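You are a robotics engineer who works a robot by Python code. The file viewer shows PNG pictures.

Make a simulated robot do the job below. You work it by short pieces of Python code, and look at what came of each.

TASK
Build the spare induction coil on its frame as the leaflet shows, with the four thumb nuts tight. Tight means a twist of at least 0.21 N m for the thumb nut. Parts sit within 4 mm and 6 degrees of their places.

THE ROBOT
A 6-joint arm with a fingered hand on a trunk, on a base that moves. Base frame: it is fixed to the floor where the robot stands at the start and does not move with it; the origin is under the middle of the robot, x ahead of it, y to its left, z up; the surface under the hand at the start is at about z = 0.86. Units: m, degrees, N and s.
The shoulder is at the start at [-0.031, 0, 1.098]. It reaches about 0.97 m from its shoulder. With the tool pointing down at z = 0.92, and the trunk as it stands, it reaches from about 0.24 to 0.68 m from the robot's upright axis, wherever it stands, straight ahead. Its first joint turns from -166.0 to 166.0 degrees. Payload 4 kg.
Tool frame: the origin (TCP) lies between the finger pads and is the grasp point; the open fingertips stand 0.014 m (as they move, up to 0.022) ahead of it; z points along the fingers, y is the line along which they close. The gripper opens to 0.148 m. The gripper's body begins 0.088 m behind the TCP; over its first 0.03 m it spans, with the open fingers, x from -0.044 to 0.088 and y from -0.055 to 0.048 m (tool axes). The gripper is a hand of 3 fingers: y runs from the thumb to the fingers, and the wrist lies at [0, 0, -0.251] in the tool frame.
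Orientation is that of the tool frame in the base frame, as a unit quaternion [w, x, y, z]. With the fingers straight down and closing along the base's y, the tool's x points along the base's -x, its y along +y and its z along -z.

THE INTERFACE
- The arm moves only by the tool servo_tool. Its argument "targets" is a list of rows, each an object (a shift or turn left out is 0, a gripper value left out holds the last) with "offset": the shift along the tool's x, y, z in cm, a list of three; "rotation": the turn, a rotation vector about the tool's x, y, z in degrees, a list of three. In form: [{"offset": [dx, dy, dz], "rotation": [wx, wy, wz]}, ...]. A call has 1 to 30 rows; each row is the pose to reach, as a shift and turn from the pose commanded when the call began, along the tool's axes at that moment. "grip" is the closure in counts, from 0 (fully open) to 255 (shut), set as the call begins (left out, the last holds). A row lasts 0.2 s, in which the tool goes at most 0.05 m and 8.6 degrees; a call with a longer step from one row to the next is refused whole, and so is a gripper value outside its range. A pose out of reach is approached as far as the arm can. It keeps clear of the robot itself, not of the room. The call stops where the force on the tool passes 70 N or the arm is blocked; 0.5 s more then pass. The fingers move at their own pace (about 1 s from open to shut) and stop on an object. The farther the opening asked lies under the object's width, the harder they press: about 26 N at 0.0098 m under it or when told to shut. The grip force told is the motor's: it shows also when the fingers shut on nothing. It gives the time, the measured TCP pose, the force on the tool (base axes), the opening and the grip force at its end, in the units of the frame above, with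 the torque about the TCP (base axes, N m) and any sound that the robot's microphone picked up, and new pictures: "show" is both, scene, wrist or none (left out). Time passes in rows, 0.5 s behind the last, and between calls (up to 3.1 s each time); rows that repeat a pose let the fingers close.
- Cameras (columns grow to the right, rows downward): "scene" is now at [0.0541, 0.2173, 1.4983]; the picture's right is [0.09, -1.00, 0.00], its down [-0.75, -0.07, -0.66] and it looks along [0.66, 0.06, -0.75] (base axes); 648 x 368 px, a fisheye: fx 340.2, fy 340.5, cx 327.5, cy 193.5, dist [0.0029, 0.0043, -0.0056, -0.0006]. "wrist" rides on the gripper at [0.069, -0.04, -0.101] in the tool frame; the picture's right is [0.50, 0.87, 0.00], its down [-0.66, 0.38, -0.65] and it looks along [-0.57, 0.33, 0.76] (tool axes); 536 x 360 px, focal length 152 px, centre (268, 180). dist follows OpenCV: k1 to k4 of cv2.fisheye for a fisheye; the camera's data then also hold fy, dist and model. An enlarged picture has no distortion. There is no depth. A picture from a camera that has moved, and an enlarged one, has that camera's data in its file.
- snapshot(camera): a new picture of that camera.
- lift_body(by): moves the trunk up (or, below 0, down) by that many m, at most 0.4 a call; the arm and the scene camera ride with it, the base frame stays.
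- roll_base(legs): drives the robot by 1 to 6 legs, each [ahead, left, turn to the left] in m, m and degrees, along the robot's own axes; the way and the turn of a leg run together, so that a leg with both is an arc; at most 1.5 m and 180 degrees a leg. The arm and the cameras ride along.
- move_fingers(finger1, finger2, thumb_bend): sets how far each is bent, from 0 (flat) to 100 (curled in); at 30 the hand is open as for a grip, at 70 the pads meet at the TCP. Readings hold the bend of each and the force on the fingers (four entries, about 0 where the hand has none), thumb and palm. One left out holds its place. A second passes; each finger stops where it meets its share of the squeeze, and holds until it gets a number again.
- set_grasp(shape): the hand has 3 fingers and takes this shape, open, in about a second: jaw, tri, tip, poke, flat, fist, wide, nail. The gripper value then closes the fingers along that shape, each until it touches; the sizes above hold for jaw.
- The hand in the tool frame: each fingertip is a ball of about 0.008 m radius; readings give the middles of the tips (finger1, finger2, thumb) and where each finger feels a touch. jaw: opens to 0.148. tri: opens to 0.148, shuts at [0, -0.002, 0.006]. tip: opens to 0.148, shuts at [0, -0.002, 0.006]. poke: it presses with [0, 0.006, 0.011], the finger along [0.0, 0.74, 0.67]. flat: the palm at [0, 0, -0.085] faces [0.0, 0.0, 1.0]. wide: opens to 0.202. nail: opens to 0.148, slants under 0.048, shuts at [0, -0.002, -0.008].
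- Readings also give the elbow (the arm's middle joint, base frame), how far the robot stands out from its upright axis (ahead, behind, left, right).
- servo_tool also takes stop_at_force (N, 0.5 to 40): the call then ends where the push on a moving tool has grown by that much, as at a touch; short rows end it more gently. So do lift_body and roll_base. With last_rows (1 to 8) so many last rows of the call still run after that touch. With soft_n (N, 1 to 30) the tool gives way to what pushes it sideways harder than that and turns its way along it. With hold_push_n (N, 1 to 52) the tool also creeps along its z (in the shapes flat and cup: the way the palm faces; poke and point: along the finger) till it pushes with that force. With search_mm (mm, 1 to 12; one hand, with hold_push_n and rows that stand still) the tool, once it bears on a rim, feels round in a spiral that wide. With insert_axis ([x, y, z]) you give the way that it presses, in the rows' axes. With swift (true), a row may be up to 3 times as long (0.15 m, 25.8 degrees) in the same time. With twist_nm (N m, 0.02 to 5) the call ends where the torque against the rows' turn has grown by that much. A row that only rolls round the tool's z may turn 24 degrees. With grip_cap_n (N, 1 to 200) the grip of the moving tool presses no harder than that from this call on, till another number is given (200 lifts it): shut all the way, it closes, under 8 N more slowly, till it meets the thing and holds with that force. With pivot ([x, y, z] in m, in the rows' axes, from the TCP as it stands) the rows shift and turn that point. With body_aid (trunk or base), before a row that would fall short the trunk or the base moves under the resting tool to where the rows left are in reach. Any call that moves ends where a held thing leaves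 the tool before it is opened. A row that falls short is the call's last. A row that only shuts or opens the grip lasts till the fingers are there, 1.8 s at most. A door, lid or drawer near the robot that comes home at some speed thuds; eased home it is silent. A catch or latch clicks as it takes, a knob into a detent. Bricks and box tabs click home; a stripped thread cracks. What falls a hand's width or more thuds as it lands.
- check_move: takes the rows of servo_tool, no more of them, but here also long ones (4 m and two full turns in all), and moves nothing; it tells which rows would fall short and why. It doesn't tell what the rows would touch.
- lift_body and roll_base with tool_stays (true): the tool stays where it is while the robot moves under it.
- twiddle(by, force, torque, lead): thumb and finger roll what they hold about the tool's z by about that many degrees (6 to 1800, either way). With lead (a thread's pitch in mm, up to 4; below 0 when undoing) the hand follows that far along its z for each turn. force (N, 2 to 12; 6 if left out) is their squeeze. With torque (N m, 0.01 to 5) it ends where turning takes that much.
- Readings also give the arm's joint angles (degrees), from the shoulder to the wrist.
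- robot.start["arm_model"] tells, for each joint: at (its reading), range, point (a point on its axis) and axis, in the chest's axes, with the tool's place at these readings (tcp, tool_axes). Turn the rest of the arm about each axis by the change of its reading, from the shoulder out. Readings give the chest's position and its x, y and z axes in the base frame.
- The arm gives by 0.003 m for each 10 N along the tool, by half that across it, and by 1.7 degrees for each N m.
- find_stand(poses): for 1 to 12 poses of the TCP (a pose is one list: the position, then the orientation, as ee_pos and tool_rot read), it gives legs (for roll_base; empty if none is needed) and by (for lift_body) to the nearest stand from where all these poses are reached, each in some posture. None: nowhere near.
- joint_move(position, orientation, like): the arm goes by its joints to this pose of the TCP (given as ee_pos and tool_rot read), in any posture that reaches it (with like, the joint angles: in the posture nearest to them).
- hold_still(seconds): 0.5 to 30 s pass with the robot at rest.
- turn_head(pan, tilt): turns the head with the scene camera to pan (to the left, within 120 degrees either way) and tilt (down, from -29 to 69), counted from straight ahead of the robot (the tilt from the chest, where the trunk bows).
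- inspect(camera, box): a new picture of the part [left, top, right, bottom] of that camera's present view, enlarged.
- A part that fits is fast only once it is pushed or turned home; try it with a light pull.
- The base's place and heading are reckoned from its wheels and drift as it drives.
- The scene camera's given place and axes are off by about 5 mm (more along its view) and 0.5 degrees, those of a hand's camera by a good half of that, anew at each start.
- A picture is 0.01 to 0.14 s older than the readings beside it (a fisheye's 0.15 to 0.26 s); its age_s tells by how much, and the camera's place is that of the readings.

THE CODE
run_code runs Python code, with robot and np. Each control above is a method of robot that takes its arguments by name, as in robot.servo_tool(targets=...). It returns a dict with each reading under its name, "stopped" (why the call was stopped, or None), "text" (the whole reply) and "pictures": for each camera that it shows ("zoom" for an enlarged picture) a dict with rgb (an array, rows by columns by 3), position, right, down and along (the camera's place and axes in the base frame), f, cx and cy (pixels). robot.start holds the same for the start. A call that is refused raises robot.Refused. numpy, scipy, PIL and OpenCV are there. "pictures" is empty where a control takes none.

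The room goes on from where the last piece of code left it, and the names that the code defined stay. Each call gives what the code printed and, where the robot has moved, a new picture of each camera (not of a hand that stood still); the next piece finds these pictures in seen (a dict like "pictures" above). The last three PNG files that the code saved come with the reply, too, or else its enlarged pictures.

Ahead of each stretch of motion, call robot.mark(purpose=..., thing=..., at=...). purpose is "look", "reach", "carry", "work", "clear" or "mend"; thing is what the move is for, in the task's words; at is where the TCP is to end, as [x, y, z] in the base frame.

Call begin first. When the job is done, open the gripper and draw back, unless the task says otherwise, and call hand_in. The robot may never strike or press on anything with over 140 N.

Request:
begin()

```text
The code runs in /workdir/runs/start0.
time: 0.0
ee_pos: [0.266, 0.2194, 1.3128]
tool_rot: [0.0, -0.001, 1.0, 0.0]
ft_force: [0.2, -0.4, 0.4]
torque: [0.0, 0.04, -0.02]
width: 0.1479
finger_force: 0.1
shape: jaw
bend: [30.0, 30.0, 30.0]
finger forces: [0.0, 0.1, 0.0, 0.0, 0.0, 0.0]
fingertips: [[0.0706, 0.041, 0.0056], [-0.0707, 0.0409, 0.006], [0.0007, -0.0817, 0.0062]]
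joint angles: [-44.8, -7.3, 0.0, 81.7, -6.3, 99.2, -46.6]
elbow: [0.019, -0.0055, 1.4716]
trunk travel left (down, up): [-0.25, 0.067]
robot x, y, heading: [-0.0024, -0.0006, 0.2]
stands out: [0.349, 0.293, 0.332, 0.26]
chest position: [-0.0596, -0.0006, 1.1032]
chest axes: [[0.988, 0.0, -0.1542], [0.0, 1.0, 0.0], [0.1542, 0.0, 0.988]]
head pan, tilt: [5.2, 48.5]
at 0 s; pictures: scene, wrist
```

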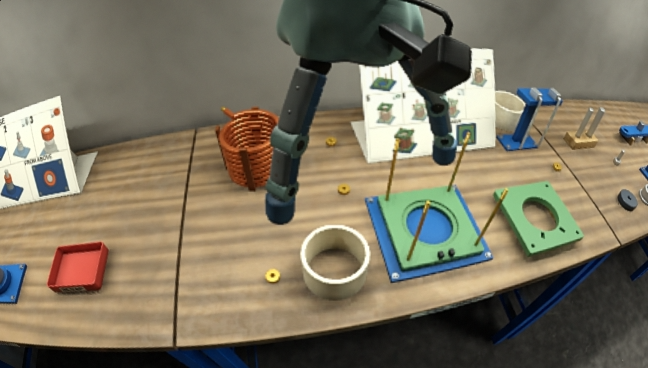

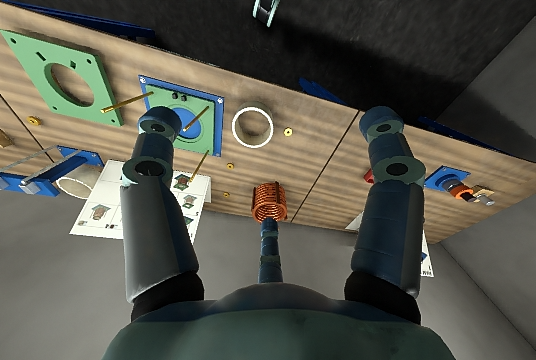

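```python
import numpy as np
print({k:v for k,v in robot.start.items() if k not in ('pictures','text')})
for k,p in robot.start['pictures'].items(): print(k,{a:b for a,b in p.items() if a!='rgb'})
r=robot.inspect(camera='scene',box=[350,40,510,170])
r=robot.inspect(camera='wrist',box=[60,150,220,250])
r=robot.inspect(camera='scene',box=[350,130,600,290])
```

```text
{'stopped': None, 'time': 0.0, 'ee_pos': [0.266, 0.2194, 1.3128], 'tool_rot': [0.0, -0.001, 1.0, 0.0], 'ft_force': [0.2, -0.4, 0.4], 'torque': [0.0, 0.04, -0.02], 'width': 0.1479, 'finger_force': 0.1, 'shape': 'jaw', 'bend': [30.0, 30.0, 30.0], 'finger forces': [0.0, 0.1, 0.0, 0.0, 0.0, 0.0], 'fingertips': [[0.0706, 0.041, 0.0056], [-0.0707, 0.0409, 0.006], [0.0007, -0.0817, 0.0062]], 'joint angles': [-44.8, -7.3, 0.0, 81.7, -6.3, 99.2, -46.6], 'elbow': [0.019, -0.0055, 1.4716], 'trunk travel left (down, up)': [-0.25, 0.067], 'robot x, y, heading': [-0.0024, -0.0006, 0.2], 'stands out': [0.349, 0.293, 0.332, 0.26], 'chest position': [-0.0596, -0.0006, 1.1032], 'chest axes': [[0.988, 0.0, -0.1542], [0.0, 1.0, 0.0], [0.1542, 0.0, 0.988]], 'head pan, tilt': [5.2, 48.5], 'arm_model': {'at': [-44.78, -7.35, 0.0, 81.74, -6.33, 99.22, -46.57], 'range': [[-164.0, 164.0], [-84.0, 118.0], [0.0, 0.0], [2.0, 147.0], [-164.0, 164.0], [-115.0, 115.0], [-172.0, 172.0]], 'point': [[0.03, 0.0, -0.1675], [0.03, 0.0, 0.0], [0.0198, -0.0101, 0.1114], [0.0228, -0.0072, 0.3762], [0.0911, 0.0607, 0.4426], [0.2518, 0.2201, 0.5058], [0.2626, 0.2201, 0.4366]], 'axis': [[0.0, 0.0, -1.0], [-0.7044, 0.7098, 0.0], [0.0, 0.0, 0.0], [-0.7044, 0.7098, 0.0], [0.6836, 0.6784, 0.269], [-0.679, 0.7264, -0.1063], [0.1545, -0.0001, -0.988]], 'slides': [False, False, False, False, False, False, False], 'tcp': [0.2905, 0.2201, 0.2581], 'tool_axes':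 [[-0.988, 0.0003, -0.1545], [0.0003, 1.0, -0.0001], [0.1545, -0.0001, -0.988]]}}
scene {'position': array([0.0541, 0.2173, 1.4983]), 'right': array([ 0.0905, -0.9959,  0.    ]), 'down': array([-0.7458, -0.0678, -0.6627]), 'along': array([ 0.66  ,  0.06  , -0.7489]), 'f': 340.2, 'cx': 327.5, 'cy': 193.5, 'fy': 340.5, 'dist': array([ 0.0029,  0.0043, -0.0056, -0.0006]), 'model': 'fisheye', 'age_s': 0.201}
wrist {'position': array([0.198 , 0.1816, 1.414 ]), 'right': array([-5.014e-01,  8.653e-01,  3.000e-04]), 'down': array([0.6546, 0.3791, 0.654 ]), 'along': array([ 0.5657,  0.3281, -0.7565]), 'f': 151.7, 'cx': 268.0, 'cy': 180.0, 'age_s': 0.097}
at 0 s; pictures: 002_zoom.png, 003_zoom.png, 004_zoom.png
```

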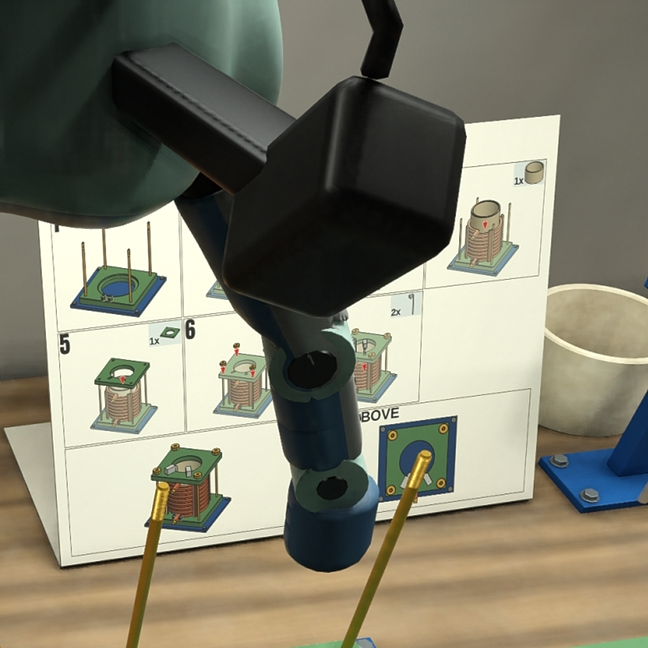

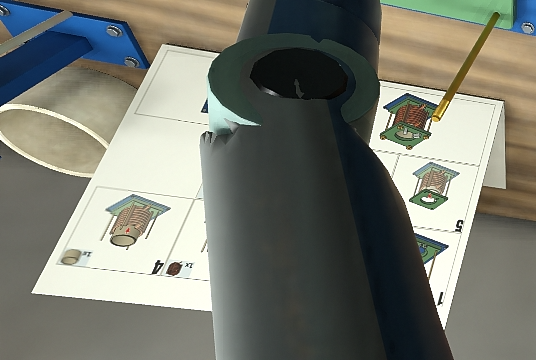

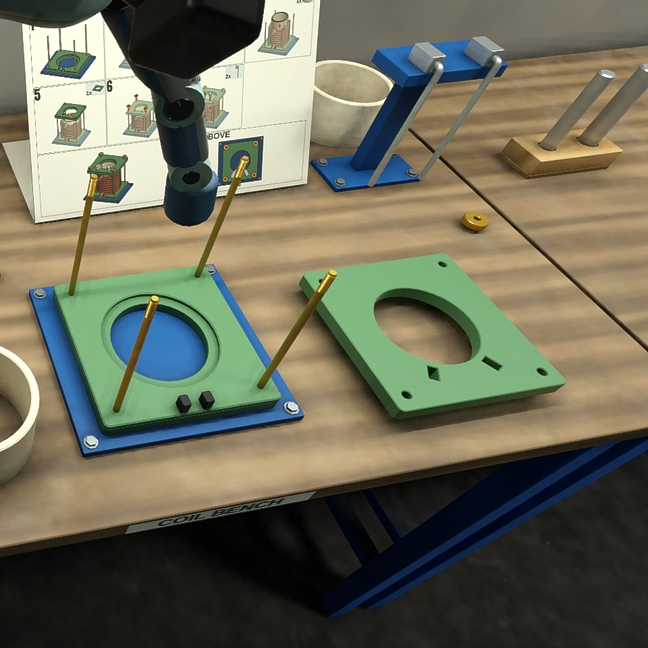

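```python
r=robot.inspect(camera='scene',box=[200,90,370,220])
r=robot.inspect(camera='scene',box=[240,200,400,320])
r=robot.inspect(camera='scene',box=[480,70,648,230])
print({k:v for k,v in r['pictures']['zoom'].items() if k!='rgb'})
```

```text
{'position': array([0.0541, 0.2173, 1.4983]), 'right': array([ 0.0905, -0.9959,  0.    ]), 'down': array([-0.7458, -0.0678, -0.6627]), 'along': array([ 0.66  ,  0.06  , -0.7489]), 'f': 648.9, 'cx': -313.3, 'cy': 458.0, 'age_s': 0.201}
at 0 s; pictures: 005_zoom.png, 006_zoom.png, 007_zoom.png
```

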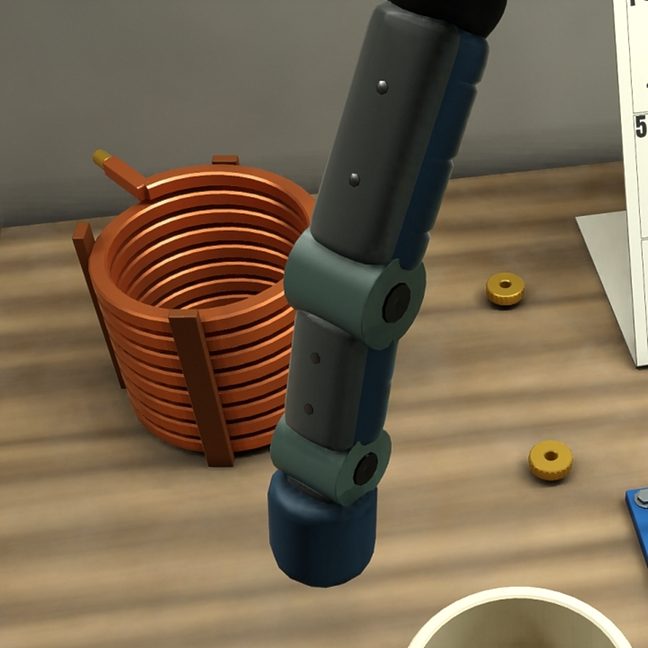

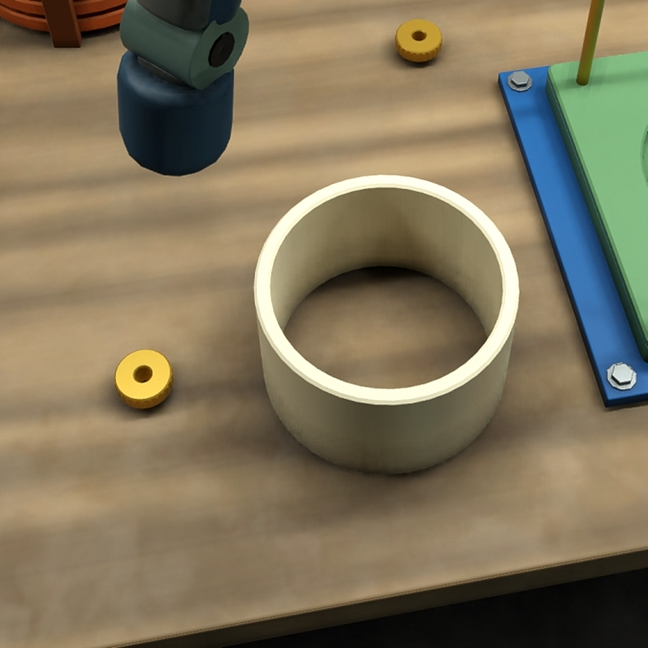

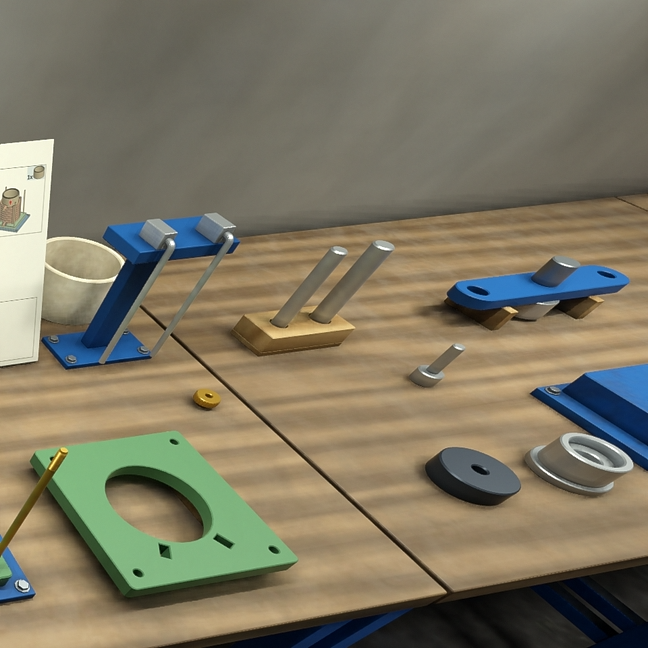

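```python
import cv2
from scipy.spatial.transform import Rotation as Rot
from PIL import Image
np.set_printoptions(precision=4,suppress=True,linewidth=150)
def ray(p,u,v):
    x=(u-p['cx'])/p['f']; y=(v-p['cy'])/p.get('fy',p['f'])
    if p.get('model')=='fisheye':
        q=cv2.fisheye.undistortPoints(np.array([[[x,y]]],float),np.eye(3),np.array(p['dist'],float))[0,0]; x,y=q
    d=x*np.array(p['right'])+y*np.array(p['down'])+np.array(p['along'])
    return d/np.linalg.norm(d)
def hit(p,u,v,z):
    d=ray(p,u,v); o=np.array(p['position']); return o+d*(z-o[2])/d[2]
def proj(p,X):
    X=np.atleast_2d(X)-np.array(p['position'])
    A=np.array([p['right'],p['down'],p['along']]).T
    c=X@np.linalg.inv(A).T
    x=c[:,0]/c[:,2]; y=c[:,1]/c[:,2]
    if p.get('model')=='fisheye':
        r=np.hypot(x,y); th=np.arctan(r); k=p['dist']
        td=th*(1+k[0]*th**2+k[1]*th**4+k[2]*th**6+k[3]*th**8); s=td/np.maximum(r,1e-9); x=x*s;y=y*s
    return np.c_[x*p['f']+p['cx'],y*p.get('fy',p['f'])+p['cy']]
def tri(obs):
    A=np.zeros((3,3));b=np.zeros(3)
    for p,u,v in obs:
        d=ray(p,u,v);M=np.eye(3)-np.outer(d,d);A+=M;b+=M@np.array(p['position'])
    X=np.linalg.solve(A,b)
    return X,[float(np.linalg.norm(np.cross(X-np.array(p['position']),ray(p,u,v)))) for p,u,v in obs]
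S0=robot.start['pictures']['scene'];W0=robot.start['pictures']['wrist']
for n,a,b in [('nut1',(272,275),(288,132)),('nut2',(344,189),(230,166)),('nut3',(331,142),(227,194)),('nut4',(557,166),(34,121)),('liner top',(335,253),(252,127)),('rod NR',(505,189),(103,110)),('coil top',(249,129),(269,212))]:
    print(n,tri([(S0,*a),(W0,*b)]),hit(S0,*a,0.86))
for n,a in [('basecentre',(430,224)),('plate',(538,214)),('edge1',(200,346)),('edge2',(600,255)),('edge3',(400,319)),('hookstand',(520,143)),('leafl',(368,162)),('leafr',(495,148)),('cup2',(505,128))]:
    print(n,hit(S0,*a,0.86))
```

```text
nut1 (array([0.3531, 0.3529, 0.9054]), [0.001285099767924555, 0.0012850997679247106]) [0.3769 0.3646 0.86  ]
nut2 (array([0.572 , 0.2269, 0.9297]), [4.8510127566862436e-05, 4.851012756685179e-05]) [0.6356 0.2281 0.86  ]
nut3 (array([0.6941, 0.2663, 0.9618]), [0.001127035352926174, 0.0011270353529261984]) [0.8172 0.2764 0.86  ]
nut4 (array([ 0.8027, -0.4622,  0.8551]), [0.00436085030884302, 0.004360850308842986]) [ 0.8027 -0.4628  0.86  ]
liner top (array([0.3719, 0.2304, 0.9774]), [0.002663996533696719, 0.002663996533696837]) [0.445  0.2364 0.86  ]
rod NR (array([ 0.434 , -0.0497,  1.1075]), [0.002595382415312094, 0.0025953824153119565]) [ 0.6782 -0.2238  0.86  ]
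coil top (array([0.6638, 0.4573, 1.0097]), [0.005805126667708862, 0.005805126667708908]) [0.8619 0.5367 0.86  ]
basecentre [0.5418 0.0152 0.86  ]
plate [ 0.5944 -0.3075  0.86  ]
edge1 [0.1979 0.4807 0.86  ]
edge2 [ 0.4624 -0.4852  0.86  ]
edge3 [0.2995 0.0955 0.86  ]
hookstand [ 0.8977 -0.3488  0.86  ]
leafl [0.7419 0.1679 0.86  ]
leafr [ 0.8551 -0.2403  0.86  ]
cup2 [ 0.9725 -0.3145  0.86  ]
at 0 s; pictures: none, as the robot has not moved
```

```python
ST={'r':robot.start}
def q2R(q): return Rot.from_quat([q[1],q[2],q[3],q[0]])
def R2q(R):
    q=R.as_quat(); return [float(q[3]),float(q[0]),float(q[1]),float(q[2])]
RD=Rot.from_matrix(np.diag([-1.,1,-1]))
def down(yaw): return Rot.from_euler('z',yaw,degrees=True)*RD
def cur():
    r=ST['r']; return np.array(r['ee_pos'],float),q2R(r['tool_rot'])
def yaw_of(R):
    m=(R*RD.inv()).as_matrix(); return np.degrees(np.arctan2(m[1,0],m[0,0]))
def rep(r,keys=('stopped','time','ee_pos','ft_force','torque','width','finger_force','finger forces','joint angles','robot x, y, heading')):
    ST['r']=r
    R=q2R(r['tool_rot'])
    print(' | '.join(f"{k}: {r.get(k)}" for k in keys),'| yaw %.1f'%yaw_of(R),'z-axis',R.as_matrix()[:,2].round(3))
    for k in r:
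        if k not in robot.start and k not in('pictures','text'): print('   ',k,':',r[k])
    return r
def torow(p,R,p0,R0):
    return {'offset':[float(x) for x in R0.inv().apply(np.array(p)-p0)*100],'rotation':[float(x) for x in (R0.inv()*R).as_rotvec(degrees=True)]}
def plan(wps,p0=None,R0=None,step=0.04,astep=7.5,blend=0.04,ease=True):
    """wps: list of (pos,Rot); rounded corners, eased ends"""
    if p0 is None: p0,R0=cur()
    P=[np.array(p0,float)]+[np.array(w[0],float) for w in wps]; Rs=[R0]+[w[1] for w in wps]
    dp=[];dr=[]
    for i in range(len(P)-1):
        rv=(Rs[i].inv()*Rs[i+1]).as_rotvec()
        n=max(2,int(max(np.linalg.norm(P[i+1]-P[i])/0.001,np.degrees(np.linalg.norm(rv))/0.2)))
        for t in np.arange(n)/n:
            dp.append(P[i]+(P[i+1]-P[i])*t); dr.append((Rs[i]*Rot.from_rotvec(rv*t)).as_quat())
    dp.append(P[-1]);dr.append(Rs[-1].as_quat())
    dp=np.array(dp);dr=np.array(dr)
    for i in range(1,len(dr)):
        if dr[i]@dr[i-1]<0: dr[i]=-dr[i]
    k=min(int(blend/0.001),(len(dp)-1)//2)
    if k>1 and len(P)>2:
        sm=lambda a:np.array([a[i-min(k,i,len(a)-1-i):i+min(k,i,len(a)-1-i)+1].mean(0) for i in range(len(a))])
        dp=sm(dp);dr=sm(dr);dr/=np.linalg.norm(dr,axis=1)[:,None]
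    RR=Rot.from_quat(dr)
    c=np.maximum(np.linalg.norm(np.diff(dp,axis=0),axis=1)/step,np.degrees((RR[:-1].inv()*RR[1:]).magnitude())/astep)
    s=np.r_[0,np.cumsum(c)];L=s[-1]
    n=max(1,int(np.ceil(L+(1.0 if ease else 0))))
    w=np.ones(n)
    if ease and n>=3: w[0]=w[-1]=0.5
    t=np.cumsum(w)/w.sum()*L
    out=[]
    for x in t:
        i=min(np.searchsorted(s,x-1e-9),len(s)-1); out.append((dp[i],RR[i]))
    out[-1]=(P[-1],Rs[-1])
    return out
def go(wps,step=0.04,astep=7.5,blend=0.04,hold=0,check=False,p0=None,R0=None,ease=True,**kw):
    if p0 is None: p0,R0=cur()
    pl=plan(wps,p0,R0,step,astep,blend,ease); pl+= [pl[-1]]*hold
    rows=[torow(p,R,p0,R0) for p,R in pl]
    if check:
        r=robot.check_move(targets=rows[:30]); print(len(rows),r['text']); return r
    assert len(rows)<=30,len(rows)
    return rep(robot.servo_tool(targets=rows,**kw))
go([([0.29,0.22,1.06],down(0))],check=True)
robot.mark(purpose='look',thing='leaflet',at=[0.29,0.22,1.06])
r=go([([0.29,0.22,1.06],down(0))])
print(r['text'])
```

```text
8 every row is in reach
fingertips at the last pose, as now bent (base frame): [[0.22, 0.262, 1.054], [0.362, 0.261, 1.054], [0.29, 0.139, 1.054]]
stopped: None | time: 2.0 | ee_pos: [0.2889, 0.2202, 1.0588] | ft_force: [-0.2, -0.2, 0.1] | torque: [0.0, 0.02, 0.02] | width: 0.1479 | finger_force: 0.1 | finger forces: [0.1, 0.0, 0.0, 0.1, 0.0, 0.0] | joint angles: [-37.9, -1.0, 0.0, 116.8, -6.5, 57.4, -48.9] | robot x, y, heading: [-0.0024, -0.0006, 0.2] | yaw 0.1 z-axis [ 0.  0. -1.]
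    joints allow a turn about the tool's z of : [220.0, -120.0]
time: 2.0
ee_pos: [0.2889, 0.2202, 1.0588]
tool_rot: [0.0, -0.001, 1.0, 0.0]
ft_force: [-0.2, -0.2, 0.1]
torque: [0.0, 0.02, 0.02]
width: 0.1479
finger_force: 0.1
shape: jaw
bend: [30.0, 30.0, 30.0]
finger forces: [0.1, 0.0, 0.0, 0.1, 0.0, 0.0]
fingertips: [[0.0706, 0.041, 0.0056], [-0.0707, 0.0409, 0.006], [0.0007, -0.0817, 0.0062]]
joint angles: [-37.9, -1.0, 0.0, 116.8, -6.5, 57.4, -48.9]
elbow: [0.0506, 0.0181, 1.4635]
joints allow a turn about the tool's z of: [220.0, -120.0]
trunk travel left (down, up): [-0.25, 0.067]
robot x, y, heading: [-0.0024, -0.0006, 0.2]
stands out: [0.372, 0.293, 0.332, 0.26]
chest position: [-0.0596, -0.0006, 1.1032]
chest axes: [[0.988, 0.0, -0.1542], [0.0, 1.0, 0.0], [0.1542, 0.0, 0.988]]
head pan, tilt: [5.2, 48.5]
at 2 s; pictures: scene, wrist
```

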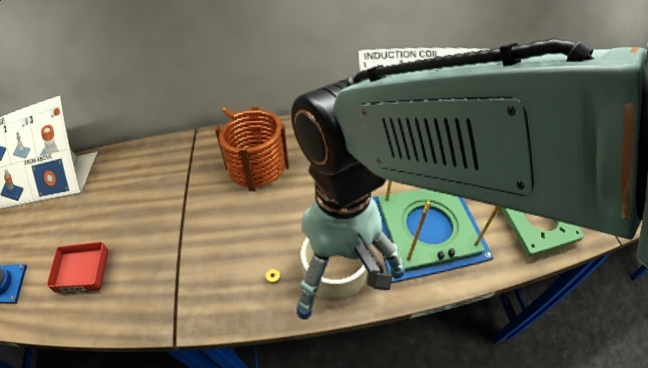

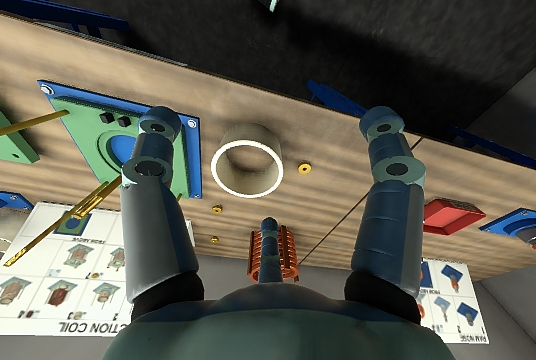

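```python
S1=seen['scene'];W1=seen['wrist']
def zoom(cam,box,name=None,rot=False):
    z=robot.inspect(camera=cam,box=[int(b) for b in box])['pictures']['zoom']
    if name:
        im=Image.fromarray(np.array(z['rgb'],np.uint8))
        if rot: im=im.rotate(180)
        im.save(name)
    return z
def rectify(z,quad,size=(900,700)):
    H=cv2.getPerspectiveTransform(np.float32(quad),np.float32([[0,0],[size[0],0],[size[0],size[1]],[0,size[1]]]))
    return cv2.warpPerspective(np.array(z['rgb'],np.uint8),H,size,flags=cv2.INTER_CUBIC)
za=zoom('wrist',[40,270,130,330]);zb=zoom('wrist',[40,200,130,275]);zc=zoom('wrist',[0,195,200,345])
for n,z in(('a',za),('b',zb),('c',zc)):
    im=Image.fromarray(np.array(z['rgb'],np.uint8)).rotate(180); im=im.resize((im.width*2,im.height*2),Image.LANCZOS); im.save(n+'.png')
```

```text
at 2 s; pictures: a.png, b.png, c.png
```

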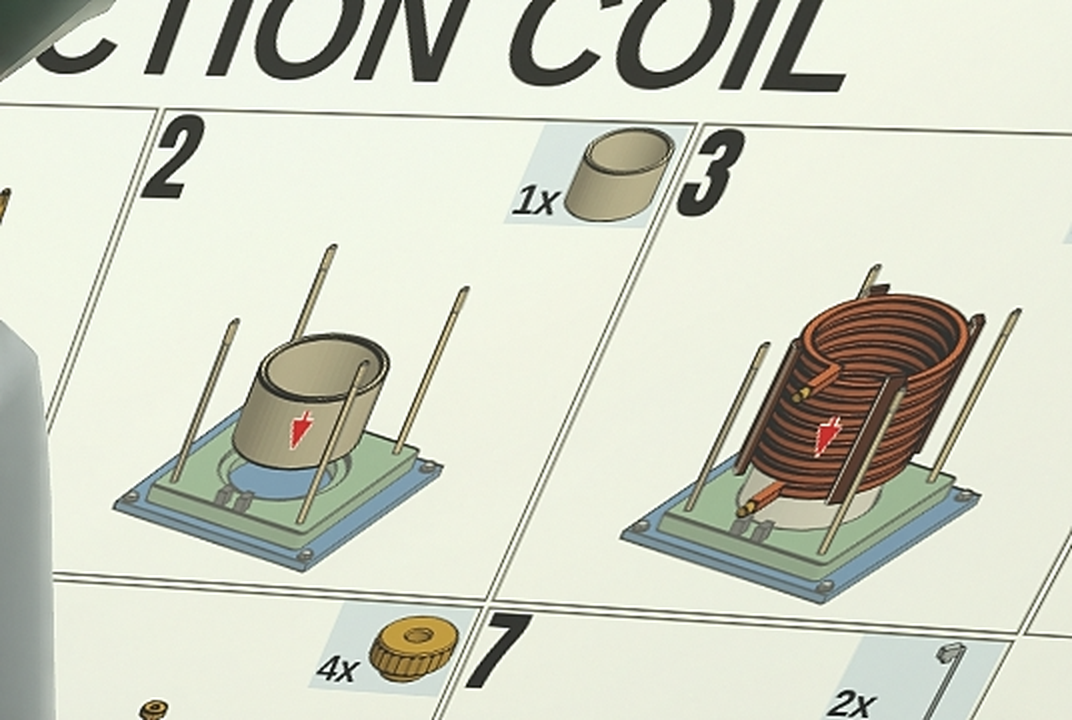

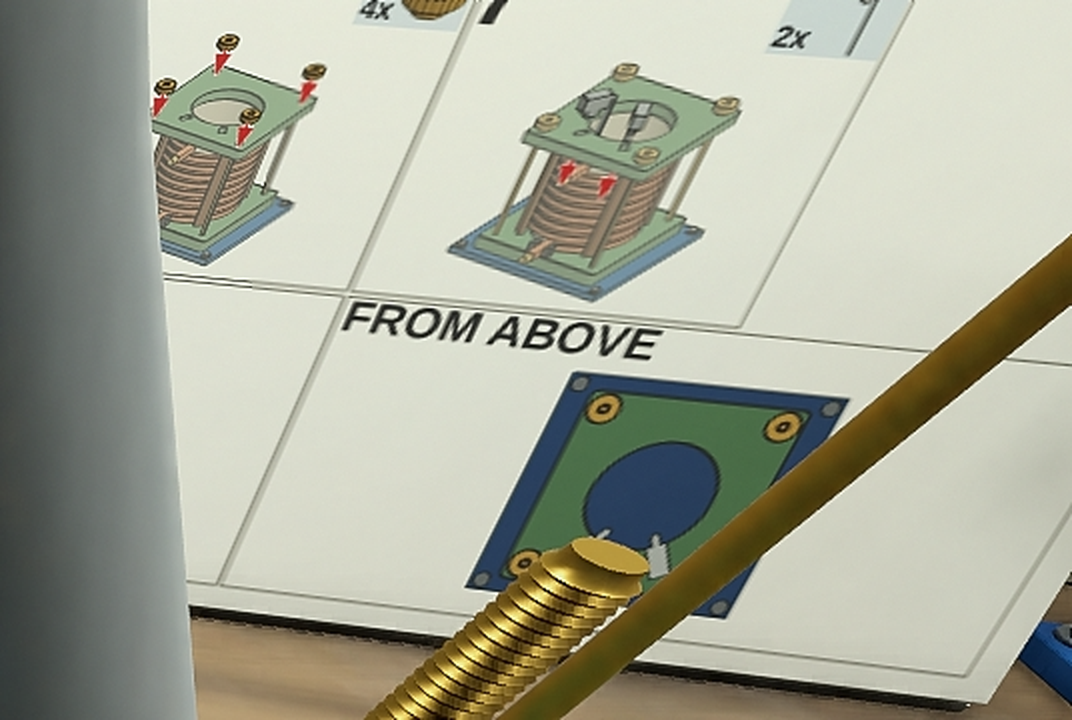

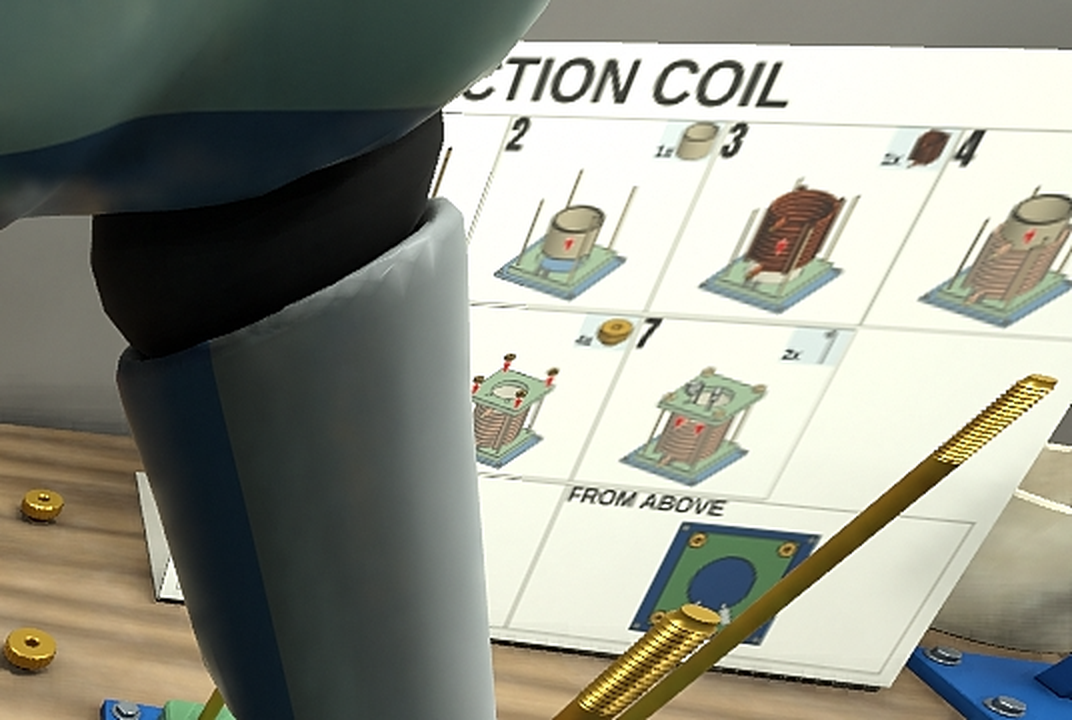

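```python
za=zoom('wrist',[0,268,62,330]);zb=zoom('wrist',[45,240,95,290]);zc=zoom('wrist',[25,268,90,330])
for n,z in(('a',za),('b',zb),('c',zc)):
    im=Image.fromarray(np.array(z['rgb'],np.uint8)).rotate(180); print(im.size,z['f']); im=im.resize((im.width*2,im.height*2),Image.LANCZOS); im.save(n+'.png')
```

```text
(536, 360) 881.0
(536, 360) 1092.5
(536, 360) 881.0
at 2 s; pictures: a.png, b.png, c.png
```

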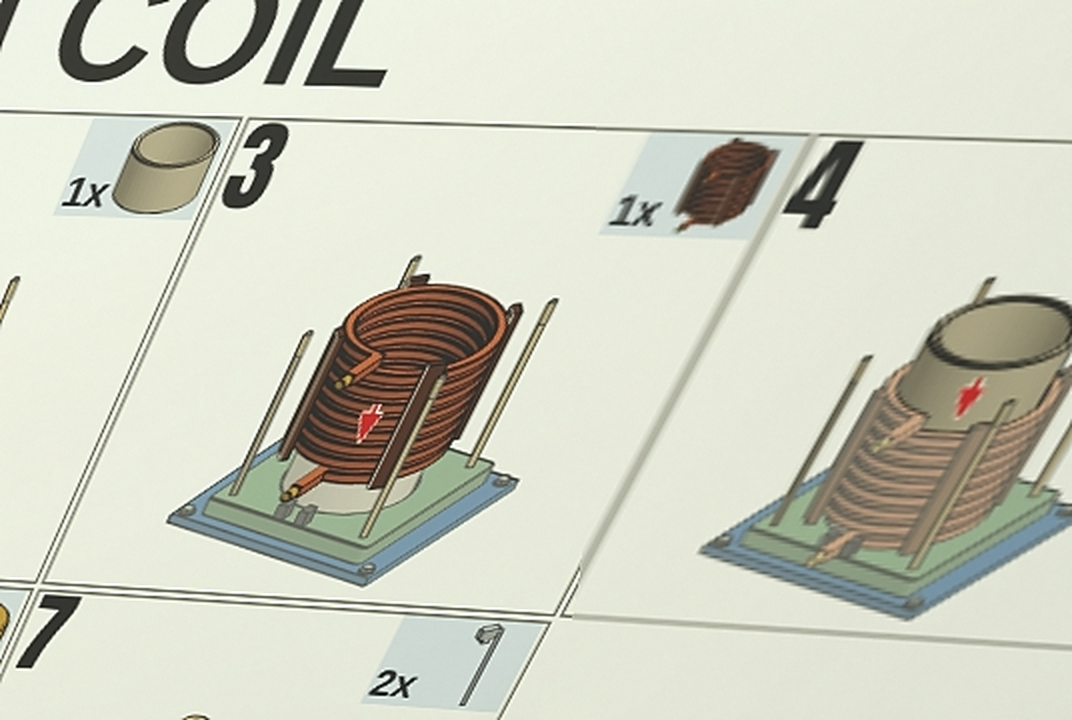

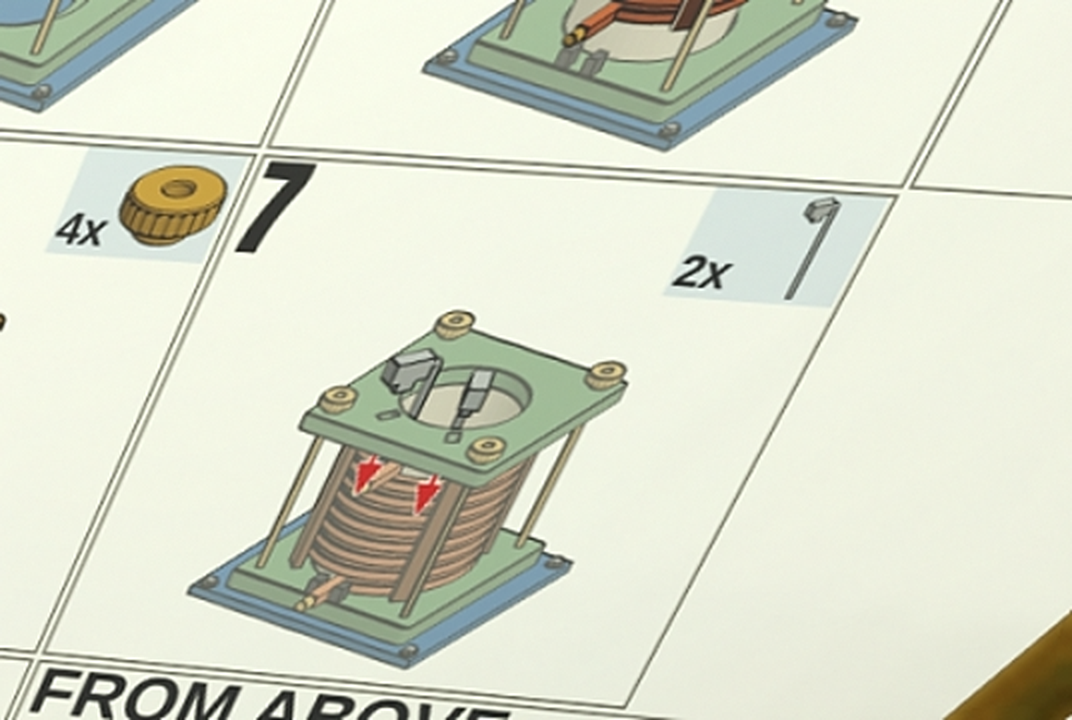

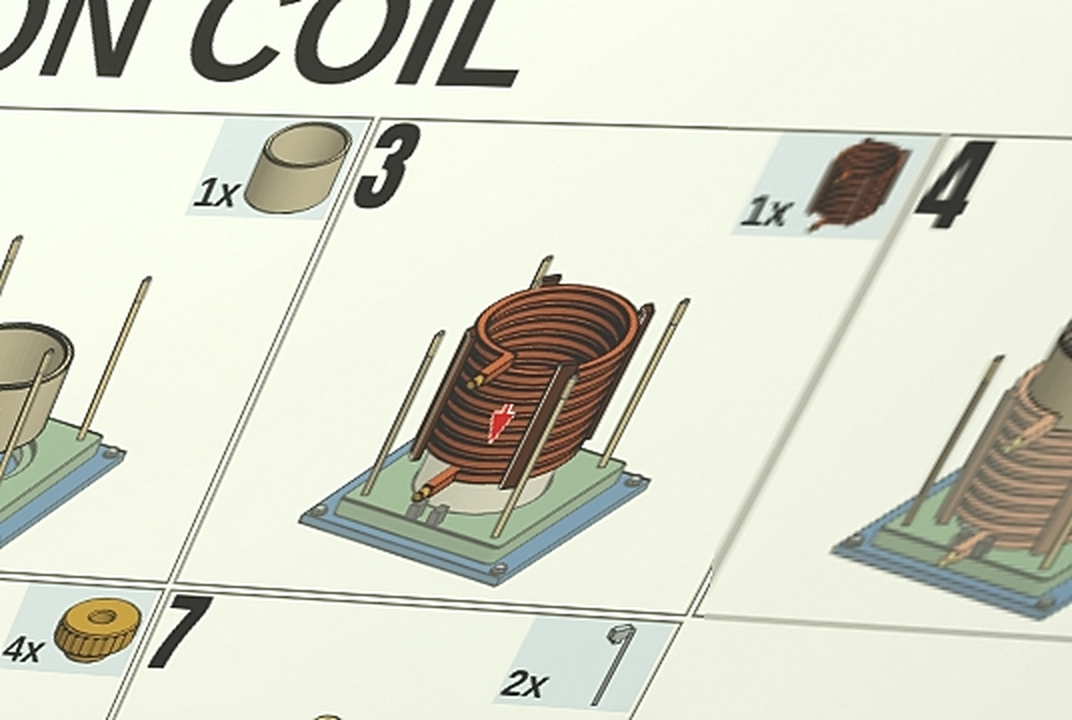

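```python
zW1ring=zoom('wrist',[190,110,320,210]);zW1frame=zoom('wrist',[25,70,215,210]);zS1frame=zoom('scene',[360,180,500,290])
```

```text
at 2 s; pictures: 017_zoom.png, 018_zoom.png, 019_zoom.png
```

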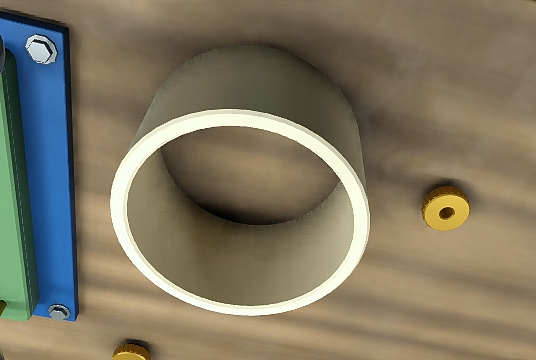

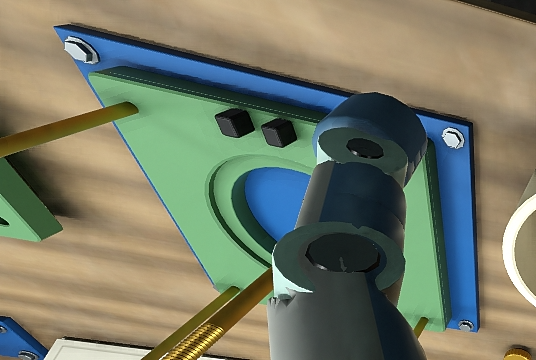

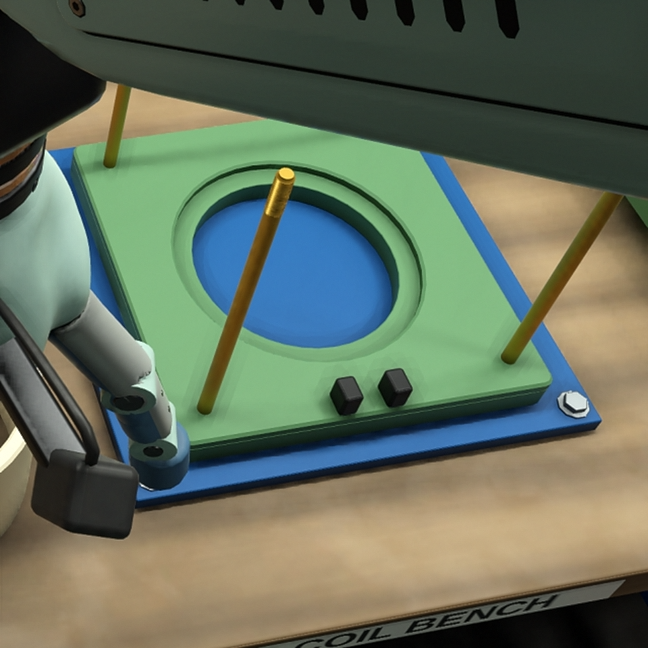

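```python
import os,glob,json
print(sorted(os.listdir('.')))
im=Image.open('004_zoom.png');print(im.info)
```

```text
['.link', '.mark', '.new', '.shown', 'a.png', 'b.png', 'c.png', 'now.json', 'pics', 'printed.txt']
Traceback (most recent call last):
  File "code8", line 3, in <module>
    im=Image.open('004_zoom.png');print(im.info)
FileNotFoundError: [Errno 2] No such file or directory: '004_zoom.png'
at 2 s; pictures: none, as the robot has not moved
```

```python
print(sorted(os.listdir('pics')))
f=sorted(glob.glob('pics/*.png'))
im=Image.open(f[4]);print(f[4],im.info)
```

```text
['000_scene.json', '000_scene.png', '000_wrist.json', '000_wrist.png', '001_scene.json', '001_scene.png', '001_wrist.json', '001_wrist.png', '002_zoom.json', '002_zoom.png', '003_zoom.json', '003_zoom.png', '004_zoom.json', '004_zoom.png', '005_zoom.json', '005_zoom.png', '006_zoom.json', '006_zoom.png', '007_zoom.json', '007_zoom.png', '010_scene.json', '010_scene.png', '010_wrist.json', '010_wrist.png', '011_zoom.json', '011_zoom.png', '012_zoom.json', '012_zoom.png', '013_zoom.json', '013_zoom.png', '014_zoom.json', '014_zoom.png', '015_zoom.json', '015_zoom.png', '016_zoom.json', '016_zoom.png', '017_zoom.json', '017_zoom.png', '018_zoom.json', '018_zoom.png', '019_zoom.json', '019_zoom.png']
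pics/002_zoom.png {}
at 2 s; pictures: none, as the robot has not moved
```

```python
from PIL import ImageDraw
def load(n):
    j=json.load(open(f'pics/{n}.json')); 
    p={k:(np.array(v) if isinstance(v,list) else v) for k,v in j.items()}
    p['rgb']=np.array(Image.open(f'pics/{n}.png').convert('RGB')); return p
print(open('pics/004_zoom.json').read())
def crops(items,name='c.png',half=20,sc=7,cols=4):
    """items: (pic,u,v) ; draws crop with cross at u,v (pixel-centre coords), ticks every 5 px"""
    T=2*half*sc; rows=(len(items)+cols-1)//cols
    out=Image.new('RGB',(T*min(cols,len(items)),T*rows))
    for i,(p,u,v) in enumerate(items):
        M=np.array([[sc,0,T/2-u*sc],[0,sc,T/2-v*sc]],float)
        c=Image.fromarray(cv2.warpAffine(np.array(p['rgb'],np.uint8),M,(T,T),flags=cv2.INTER_CUBIC))
        d=ImageDraw.Draw(c)
        for k in range(-half,half+1,5):
            d.line([T/2+k*sc,T/2-2,T/2+k*sc,T/2+2],fill=(255,0,0));d.line([T/2-2,T/2+k*sc,T/2+2,T/2+k*sc],fill=(255,0,0))
        d.text((3,3),f'{i}: {u:.1f},{v:.1f}',fill=(255,0,255)); d.rectangle([0,0,T-1,T-1],outline=(0,0,0))
        out.paste(c,((i%cols)*T,(i//cols)*T))
    out.save(name)
Z4=load('004_zoom');Z6=load('006_zoom');Z5=load('005_zoom');Z7=load('007_zoom');Z2=load('002_zoom');Z3=load('003_zoom')
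Z17,Z18,Z19=zW1ring,zW1frame,zS1frame
Z13=load('013_zoom');Z12=load('012_zoom')
crops([(Z4,40,293),(Z4,91,441),(Z4,292,407),(Z4,211,268),(Z4,154,298),(Z4,332,273),(Z4,93,176),(Z4,244,158),(Z4,72,293),(Z4,117,409),(Z4,261,385),(Z4,198,275)],'a.png')
crops([(Z18,79,48),(Z18,452,138),(Z18,465,326),(Z17,40,49),(Z17,58,312),(Z17,446,212),(Z6,144,373),(Z6,418,36),(Z6,519,80),(Z6,622,375),(Z19,573,402),(Z19,286,174)],'b.png')
```

```text
{"position": [0.0541, 0.2173, 1.4983], "right": [0.0905, -0.9959, 0.0], "down": [-0.7458, -0.0678, -0.6627], "along": [0.66, 0.06, -0.7489], "f": 646.4, "cx": -42.9, "cy": 280.4, "age_s": 0.201}
at 2 s; pictures: a.png, b.png
```

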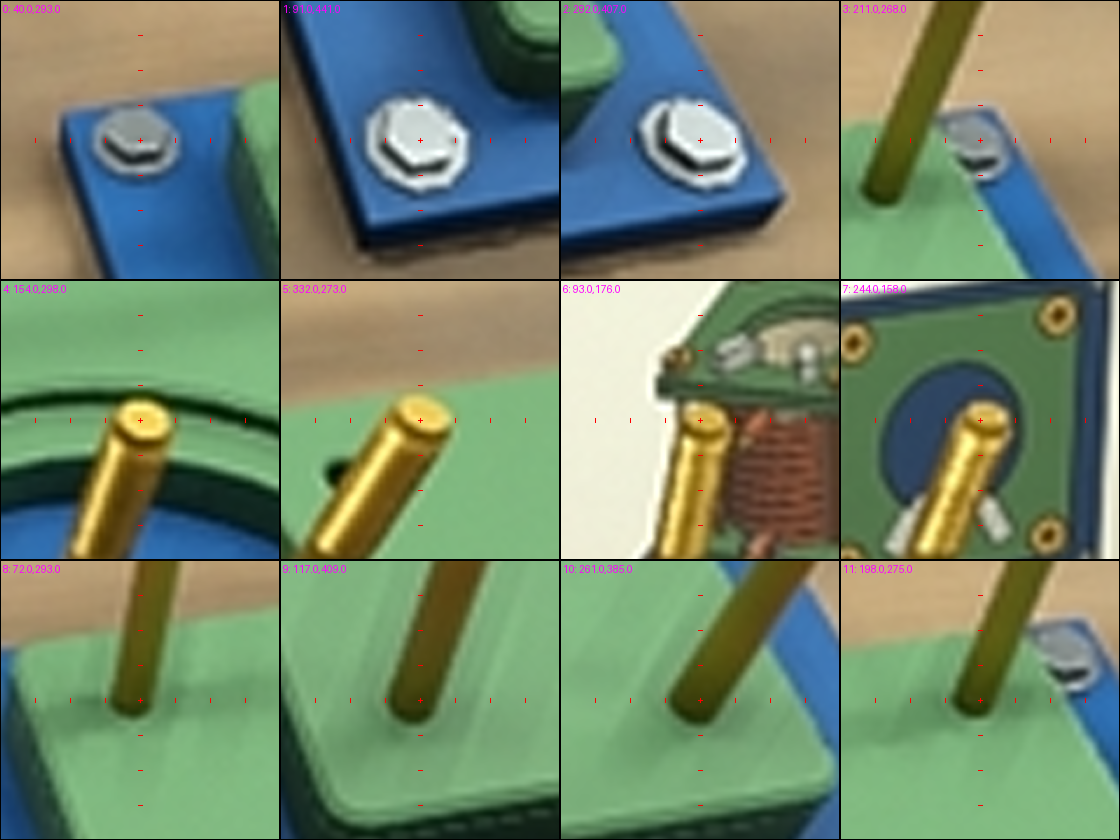

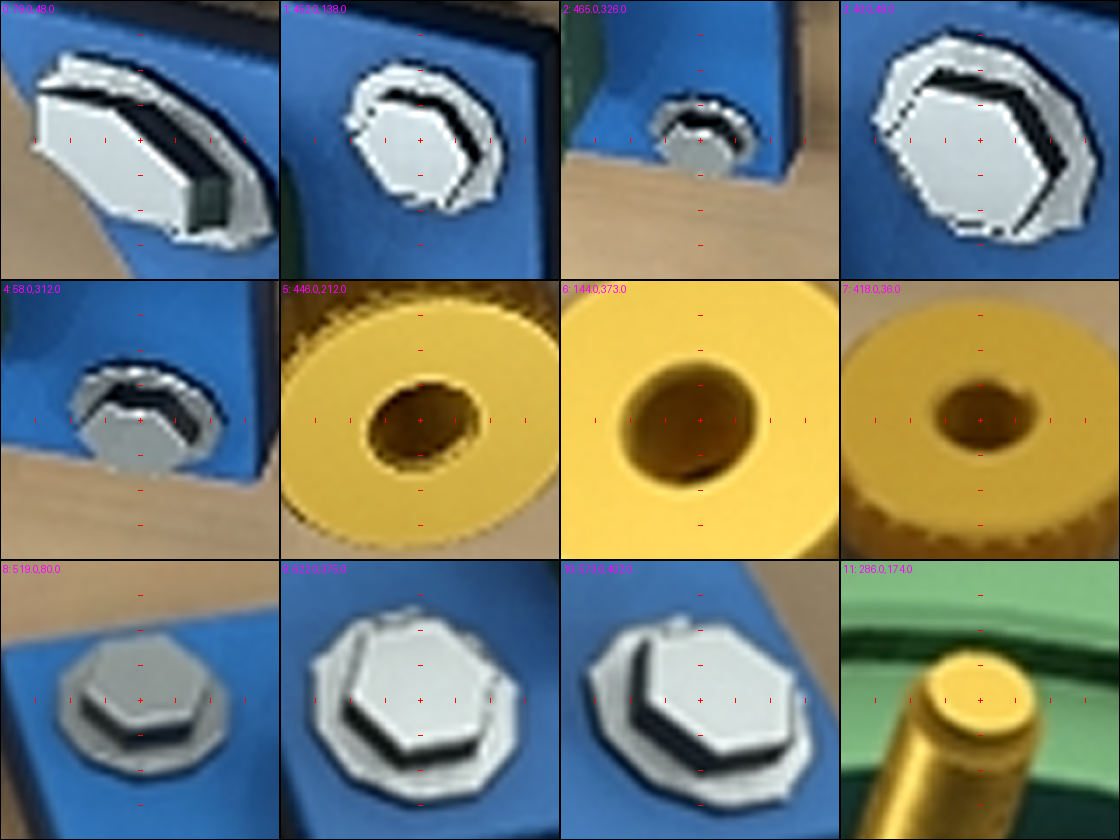

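```python
from scipy.optimize import least_squares
CAL={'scene':np.zeros(6),'wrist':np.zeros(6)}; STAND={0:np.zeros(3)}
def tag(p,cam,st): p['cam']=cam;p['st']=st;return p
for p in(S0,S1,Z4,Z5,Z6,Z7,Z2,Z19): tag(p,'scene',0)
for p in(W0,W1,Z3,Z17,Z18,Z12,Z13): tag(p,'wrist',0)
def corr(p,cal=None,stand=None):
    cal=cal or CAL; stand=stand or STAND
    c=cal[p['cam']];A=np.array([p['right'],p['down'],p['along']],float).T
    U,_,Vt=np.linalg.svd(A);A=U@Vt
    o=np.array(p['position'],float)+A@c[3:];A=A@Rot.from_rotvec(c[:3]).as_matrix()
    s=stand.get(p['st'],np.zeros(3));Rz=Rot.from_euler('z',s[2]).as_matrix()
    o=Rz@o+np.r_[s[:2],0];A=Rz@A
    q=dict(p);q.update(position=o,right=A[:,0],down=A[:,1],along=A[:,2],cx=p['cx']-0.5,cy=p['cy']-0.5);return q
OBS=[]
def ob(name,p,u,v,s=0.7): OBS.append((name,p,u,v,s))
for n,u,v in[('bFL',39.5,292),('bNL',90.8,440.2),('bNR',292.5,406.3),('bFR',210.5,267.7),('tNL',154.3,297.8),('tNR',331.9,272.3),('tFL',93.5,175.9),('tFR',244.5,157.6),('fFL',70.9,292.8),('fNL',115.7,409.3),('fNR',260.2,385.2),('fFR',197.1,274.7)]: ob(n,Z4,u,v,0.5)
for n,u,v in[('bNR',75.3,51.3),('bNL',451.3,140.5),('bFL',464.7,328)]: ob(n,Z18,u,v)
for n,u,v in[('bNL',39.3,52.2),('bFL',57.3,315.2),('n1',446.5,213)]: ob(n,Z17,u,v)
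for n,u,v in[('n1',142.5,373.5),('n2',418.8,35.3),('bFL',519.5,77.3),('bNL',622,373)]: ob(n,Z6,u,v)
for n,u,v in[('bNR',575.3,400.3),('tNL',286,172.8)]: ob(n,Z19,u,v)
ob('tFR',Z12,230.7,82,1);ob('tFR',Z13,188.2,51.7,1);ob('tNL',Z13,16.7,168.2,1.5)
ob('n3',Z5,505,284.5);ob('n2',Z5,550.5,456);ob('n3',Z13,535.5-42/2,359.5-499/2,1);ob('n2',Z13,535.5-31/2,359.5-642/2,1)
ob('fNR',Z18,131,108,2)
# frame model: centre, yaw, bolt half sizes, z ; rod half sizes, ztop, zfoot
def frame_pts(f):
    cx,cy,yaw,ba,bb,bz,ra,rb,zt,zf=f;R=Rot.from_euler('z',yaw);o={}
    for k,(a,b) in dict(FL=(1,1),FR=(1,-1),NL=(-1,1),NR=(-1,-1)).items():
        o['b'+k]=R.apply([a*ba,b*bb,bz])+[cx,cy,0];o['t'+k]=R.apply([a*ra,b*rb,zt])+[cx,cy,0];o['f'+k]=R.apply([a*ra,b*rb,zf])+[cx,cy,0]
    return o
FR=np.array([0.53,0.02,0.26,0.12,0.10,0.87,0.09,0.08,1.06,0.885]);PT={}
EXTRA=[]
def bundle(verbose=True):
    global FR
    names=sorted({o[0] for o in OBS}-set(frame_pts(FR)))
    for n in names:
        if n not in PT:
            o=[(corr(p),u,v) for m,p,u,v,s in OBS if m==n]
            PT[n]=tri(o)[0] if len({tuple(np.round(x[0]['position'],2)) for x in o})>1 else hit(*o[0],0.87)
    sts=sorted({o[1]['st'] for o in OBS}-{0})
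    x0=np.r_[CAL['scene'],CAL['wrist'],FR,np.ravel([STAND.get(s,np.zeros(3)) for s in sts]),np.ravel([PT[n] for n in names])]
    def un(x):
        cal={'scene':x[:6],'wrist':x[6:12]};f=x[12:22];k=22
        st={0:np.zeros(3)}
        for s in sts: st[s]=x[k:k+3];k+=3
        P=frame_pts(f)
        for n in names: P[n]=x[k:k+3];k+=3
        return cal,f,st,P
    def res(x):
        cal,f,st,P=un(x);out=[];cc={}
        for n,p,u,v,s in OBS:
            if id(p) not in cc: cc[id(p)]=corr(p,cal,st)
            sg=np.hypot(s,p['f']*0.0006)
            out+=list((proj(cc[id(p)],P[n])[0]-[u,v])/sg)
        out+=list(cal['scene']/np.array([.006,.006,.006,.003,.003,.005]))+list(cal['wrist']/np.array([.0035,.0035,.0035,.0018,.0018,.003]))
        for s in sts: out+=list(st[s]/np.array([.03,.03,.05]))
        for e in EXTRA: out+=list(np.atleast_1d(e(P,f)))
        for n in names: out+=list((P[n]-PT[n])/0.3)
        return np.array(out)
    r=least_squares(res,x0,x_scale=0.01,loss='soft_l1',f_scale=2);cal,f,st,P=un(r.x)
    CAL.update(cal);STAND.update(st);FR=f;PT.update(P)
    sd=np.sqrt(np.diag(np.linalg.inv(r.jac.T@r.jac)))
    if verbose:
        print('cal',{k:(np.degrees(v[:3]).round(2),(v[3:]*1000).round(1)) for k,v in cal.items()});print('frame',f,np.degrees(f[2]),'\n sd',sd[12:22]);print('stands',{s:(v[:2].round(4),np.degrees(v[2]).round(2)) for s,v in st.items()})
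        k=22+3*len(sts)
        for i,n in enumerate(names): print(n,P[n],sd[k+3*i:k+3*i+3])
        e=r.fun[:2*len(OBS)].reshape(-1,2);print('rms',np.sqrt((e**2).mean()),[(i,OBS[i][0],e[i].round(1)) for i in range(len(OBS)) if abs(e[i]).max()>2.5])
bundle()
```

```text
cal {'scene': (array([ 1.96, -0.23, -0.11]), array([ -3.3, -57.5,  26.5])), 'wrist': (array([-16.84,  -3.99,  -2.96]), array([ 0.1, -3.1, -4.6]))}
frame [0.58   0.0452 0.2647 0.1016 0.1104 0.9408 0.0817 0.0778 1.1229 0.9553] 15.166869949123631 
 sd [0.0211 0.0102 0.0066 0.0059 0.0064 0.0134 0.0048 0.0045 0.0063 0.0127]
stands {0: (array([0., 0.]), np.float64(0.0))}
n1 [0.4153 0.3579 0.965 ] [0.0127 0.0096 0.0126]
n2 [0.5787 0.2376 1.0417] [0.0218 0.0044 0.0089]
n3 [0.6608 0.2699 1.0936] [0.0269 0.0057 0.0073]
rms 28.710452316328656 [(2, 'bNR', array([ 5.4, -0.1])), (5, 'tNR', array([-3.5,  3. ])), (7, 'tFR', array([-7.8,  4.2])), (8, 'fFL', array([-0.1, -3. ])), (9, 'fNL', array([ 3.3, -0.5])), (10, 'fNR', array([2.8, 2.6])), (13, 'bNL', array([-3.7, -0.1])), (14, 'bFL', array([ 23.5, -60.5])), (15, 'bNL', array([-5.5,  0.7])), (16, 'bFL', array([ 31.8, -80.7])), (22, 'bNR', array([7.4, 1. ])), (24, 'tFR', array([-3.3, 72.9])), (25, 'tFR', array([-4.8, 39.9])), (26, 'tNL', array([171. , -65.1])), (29, 'n3', array([13.1,  0.1])), (30, 'n2', array([8.7, 0.1])), (31, 'fNR', array([ 7.8, -0.6]))]
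at 2 s; pictures: none, as the robot has not moved
```

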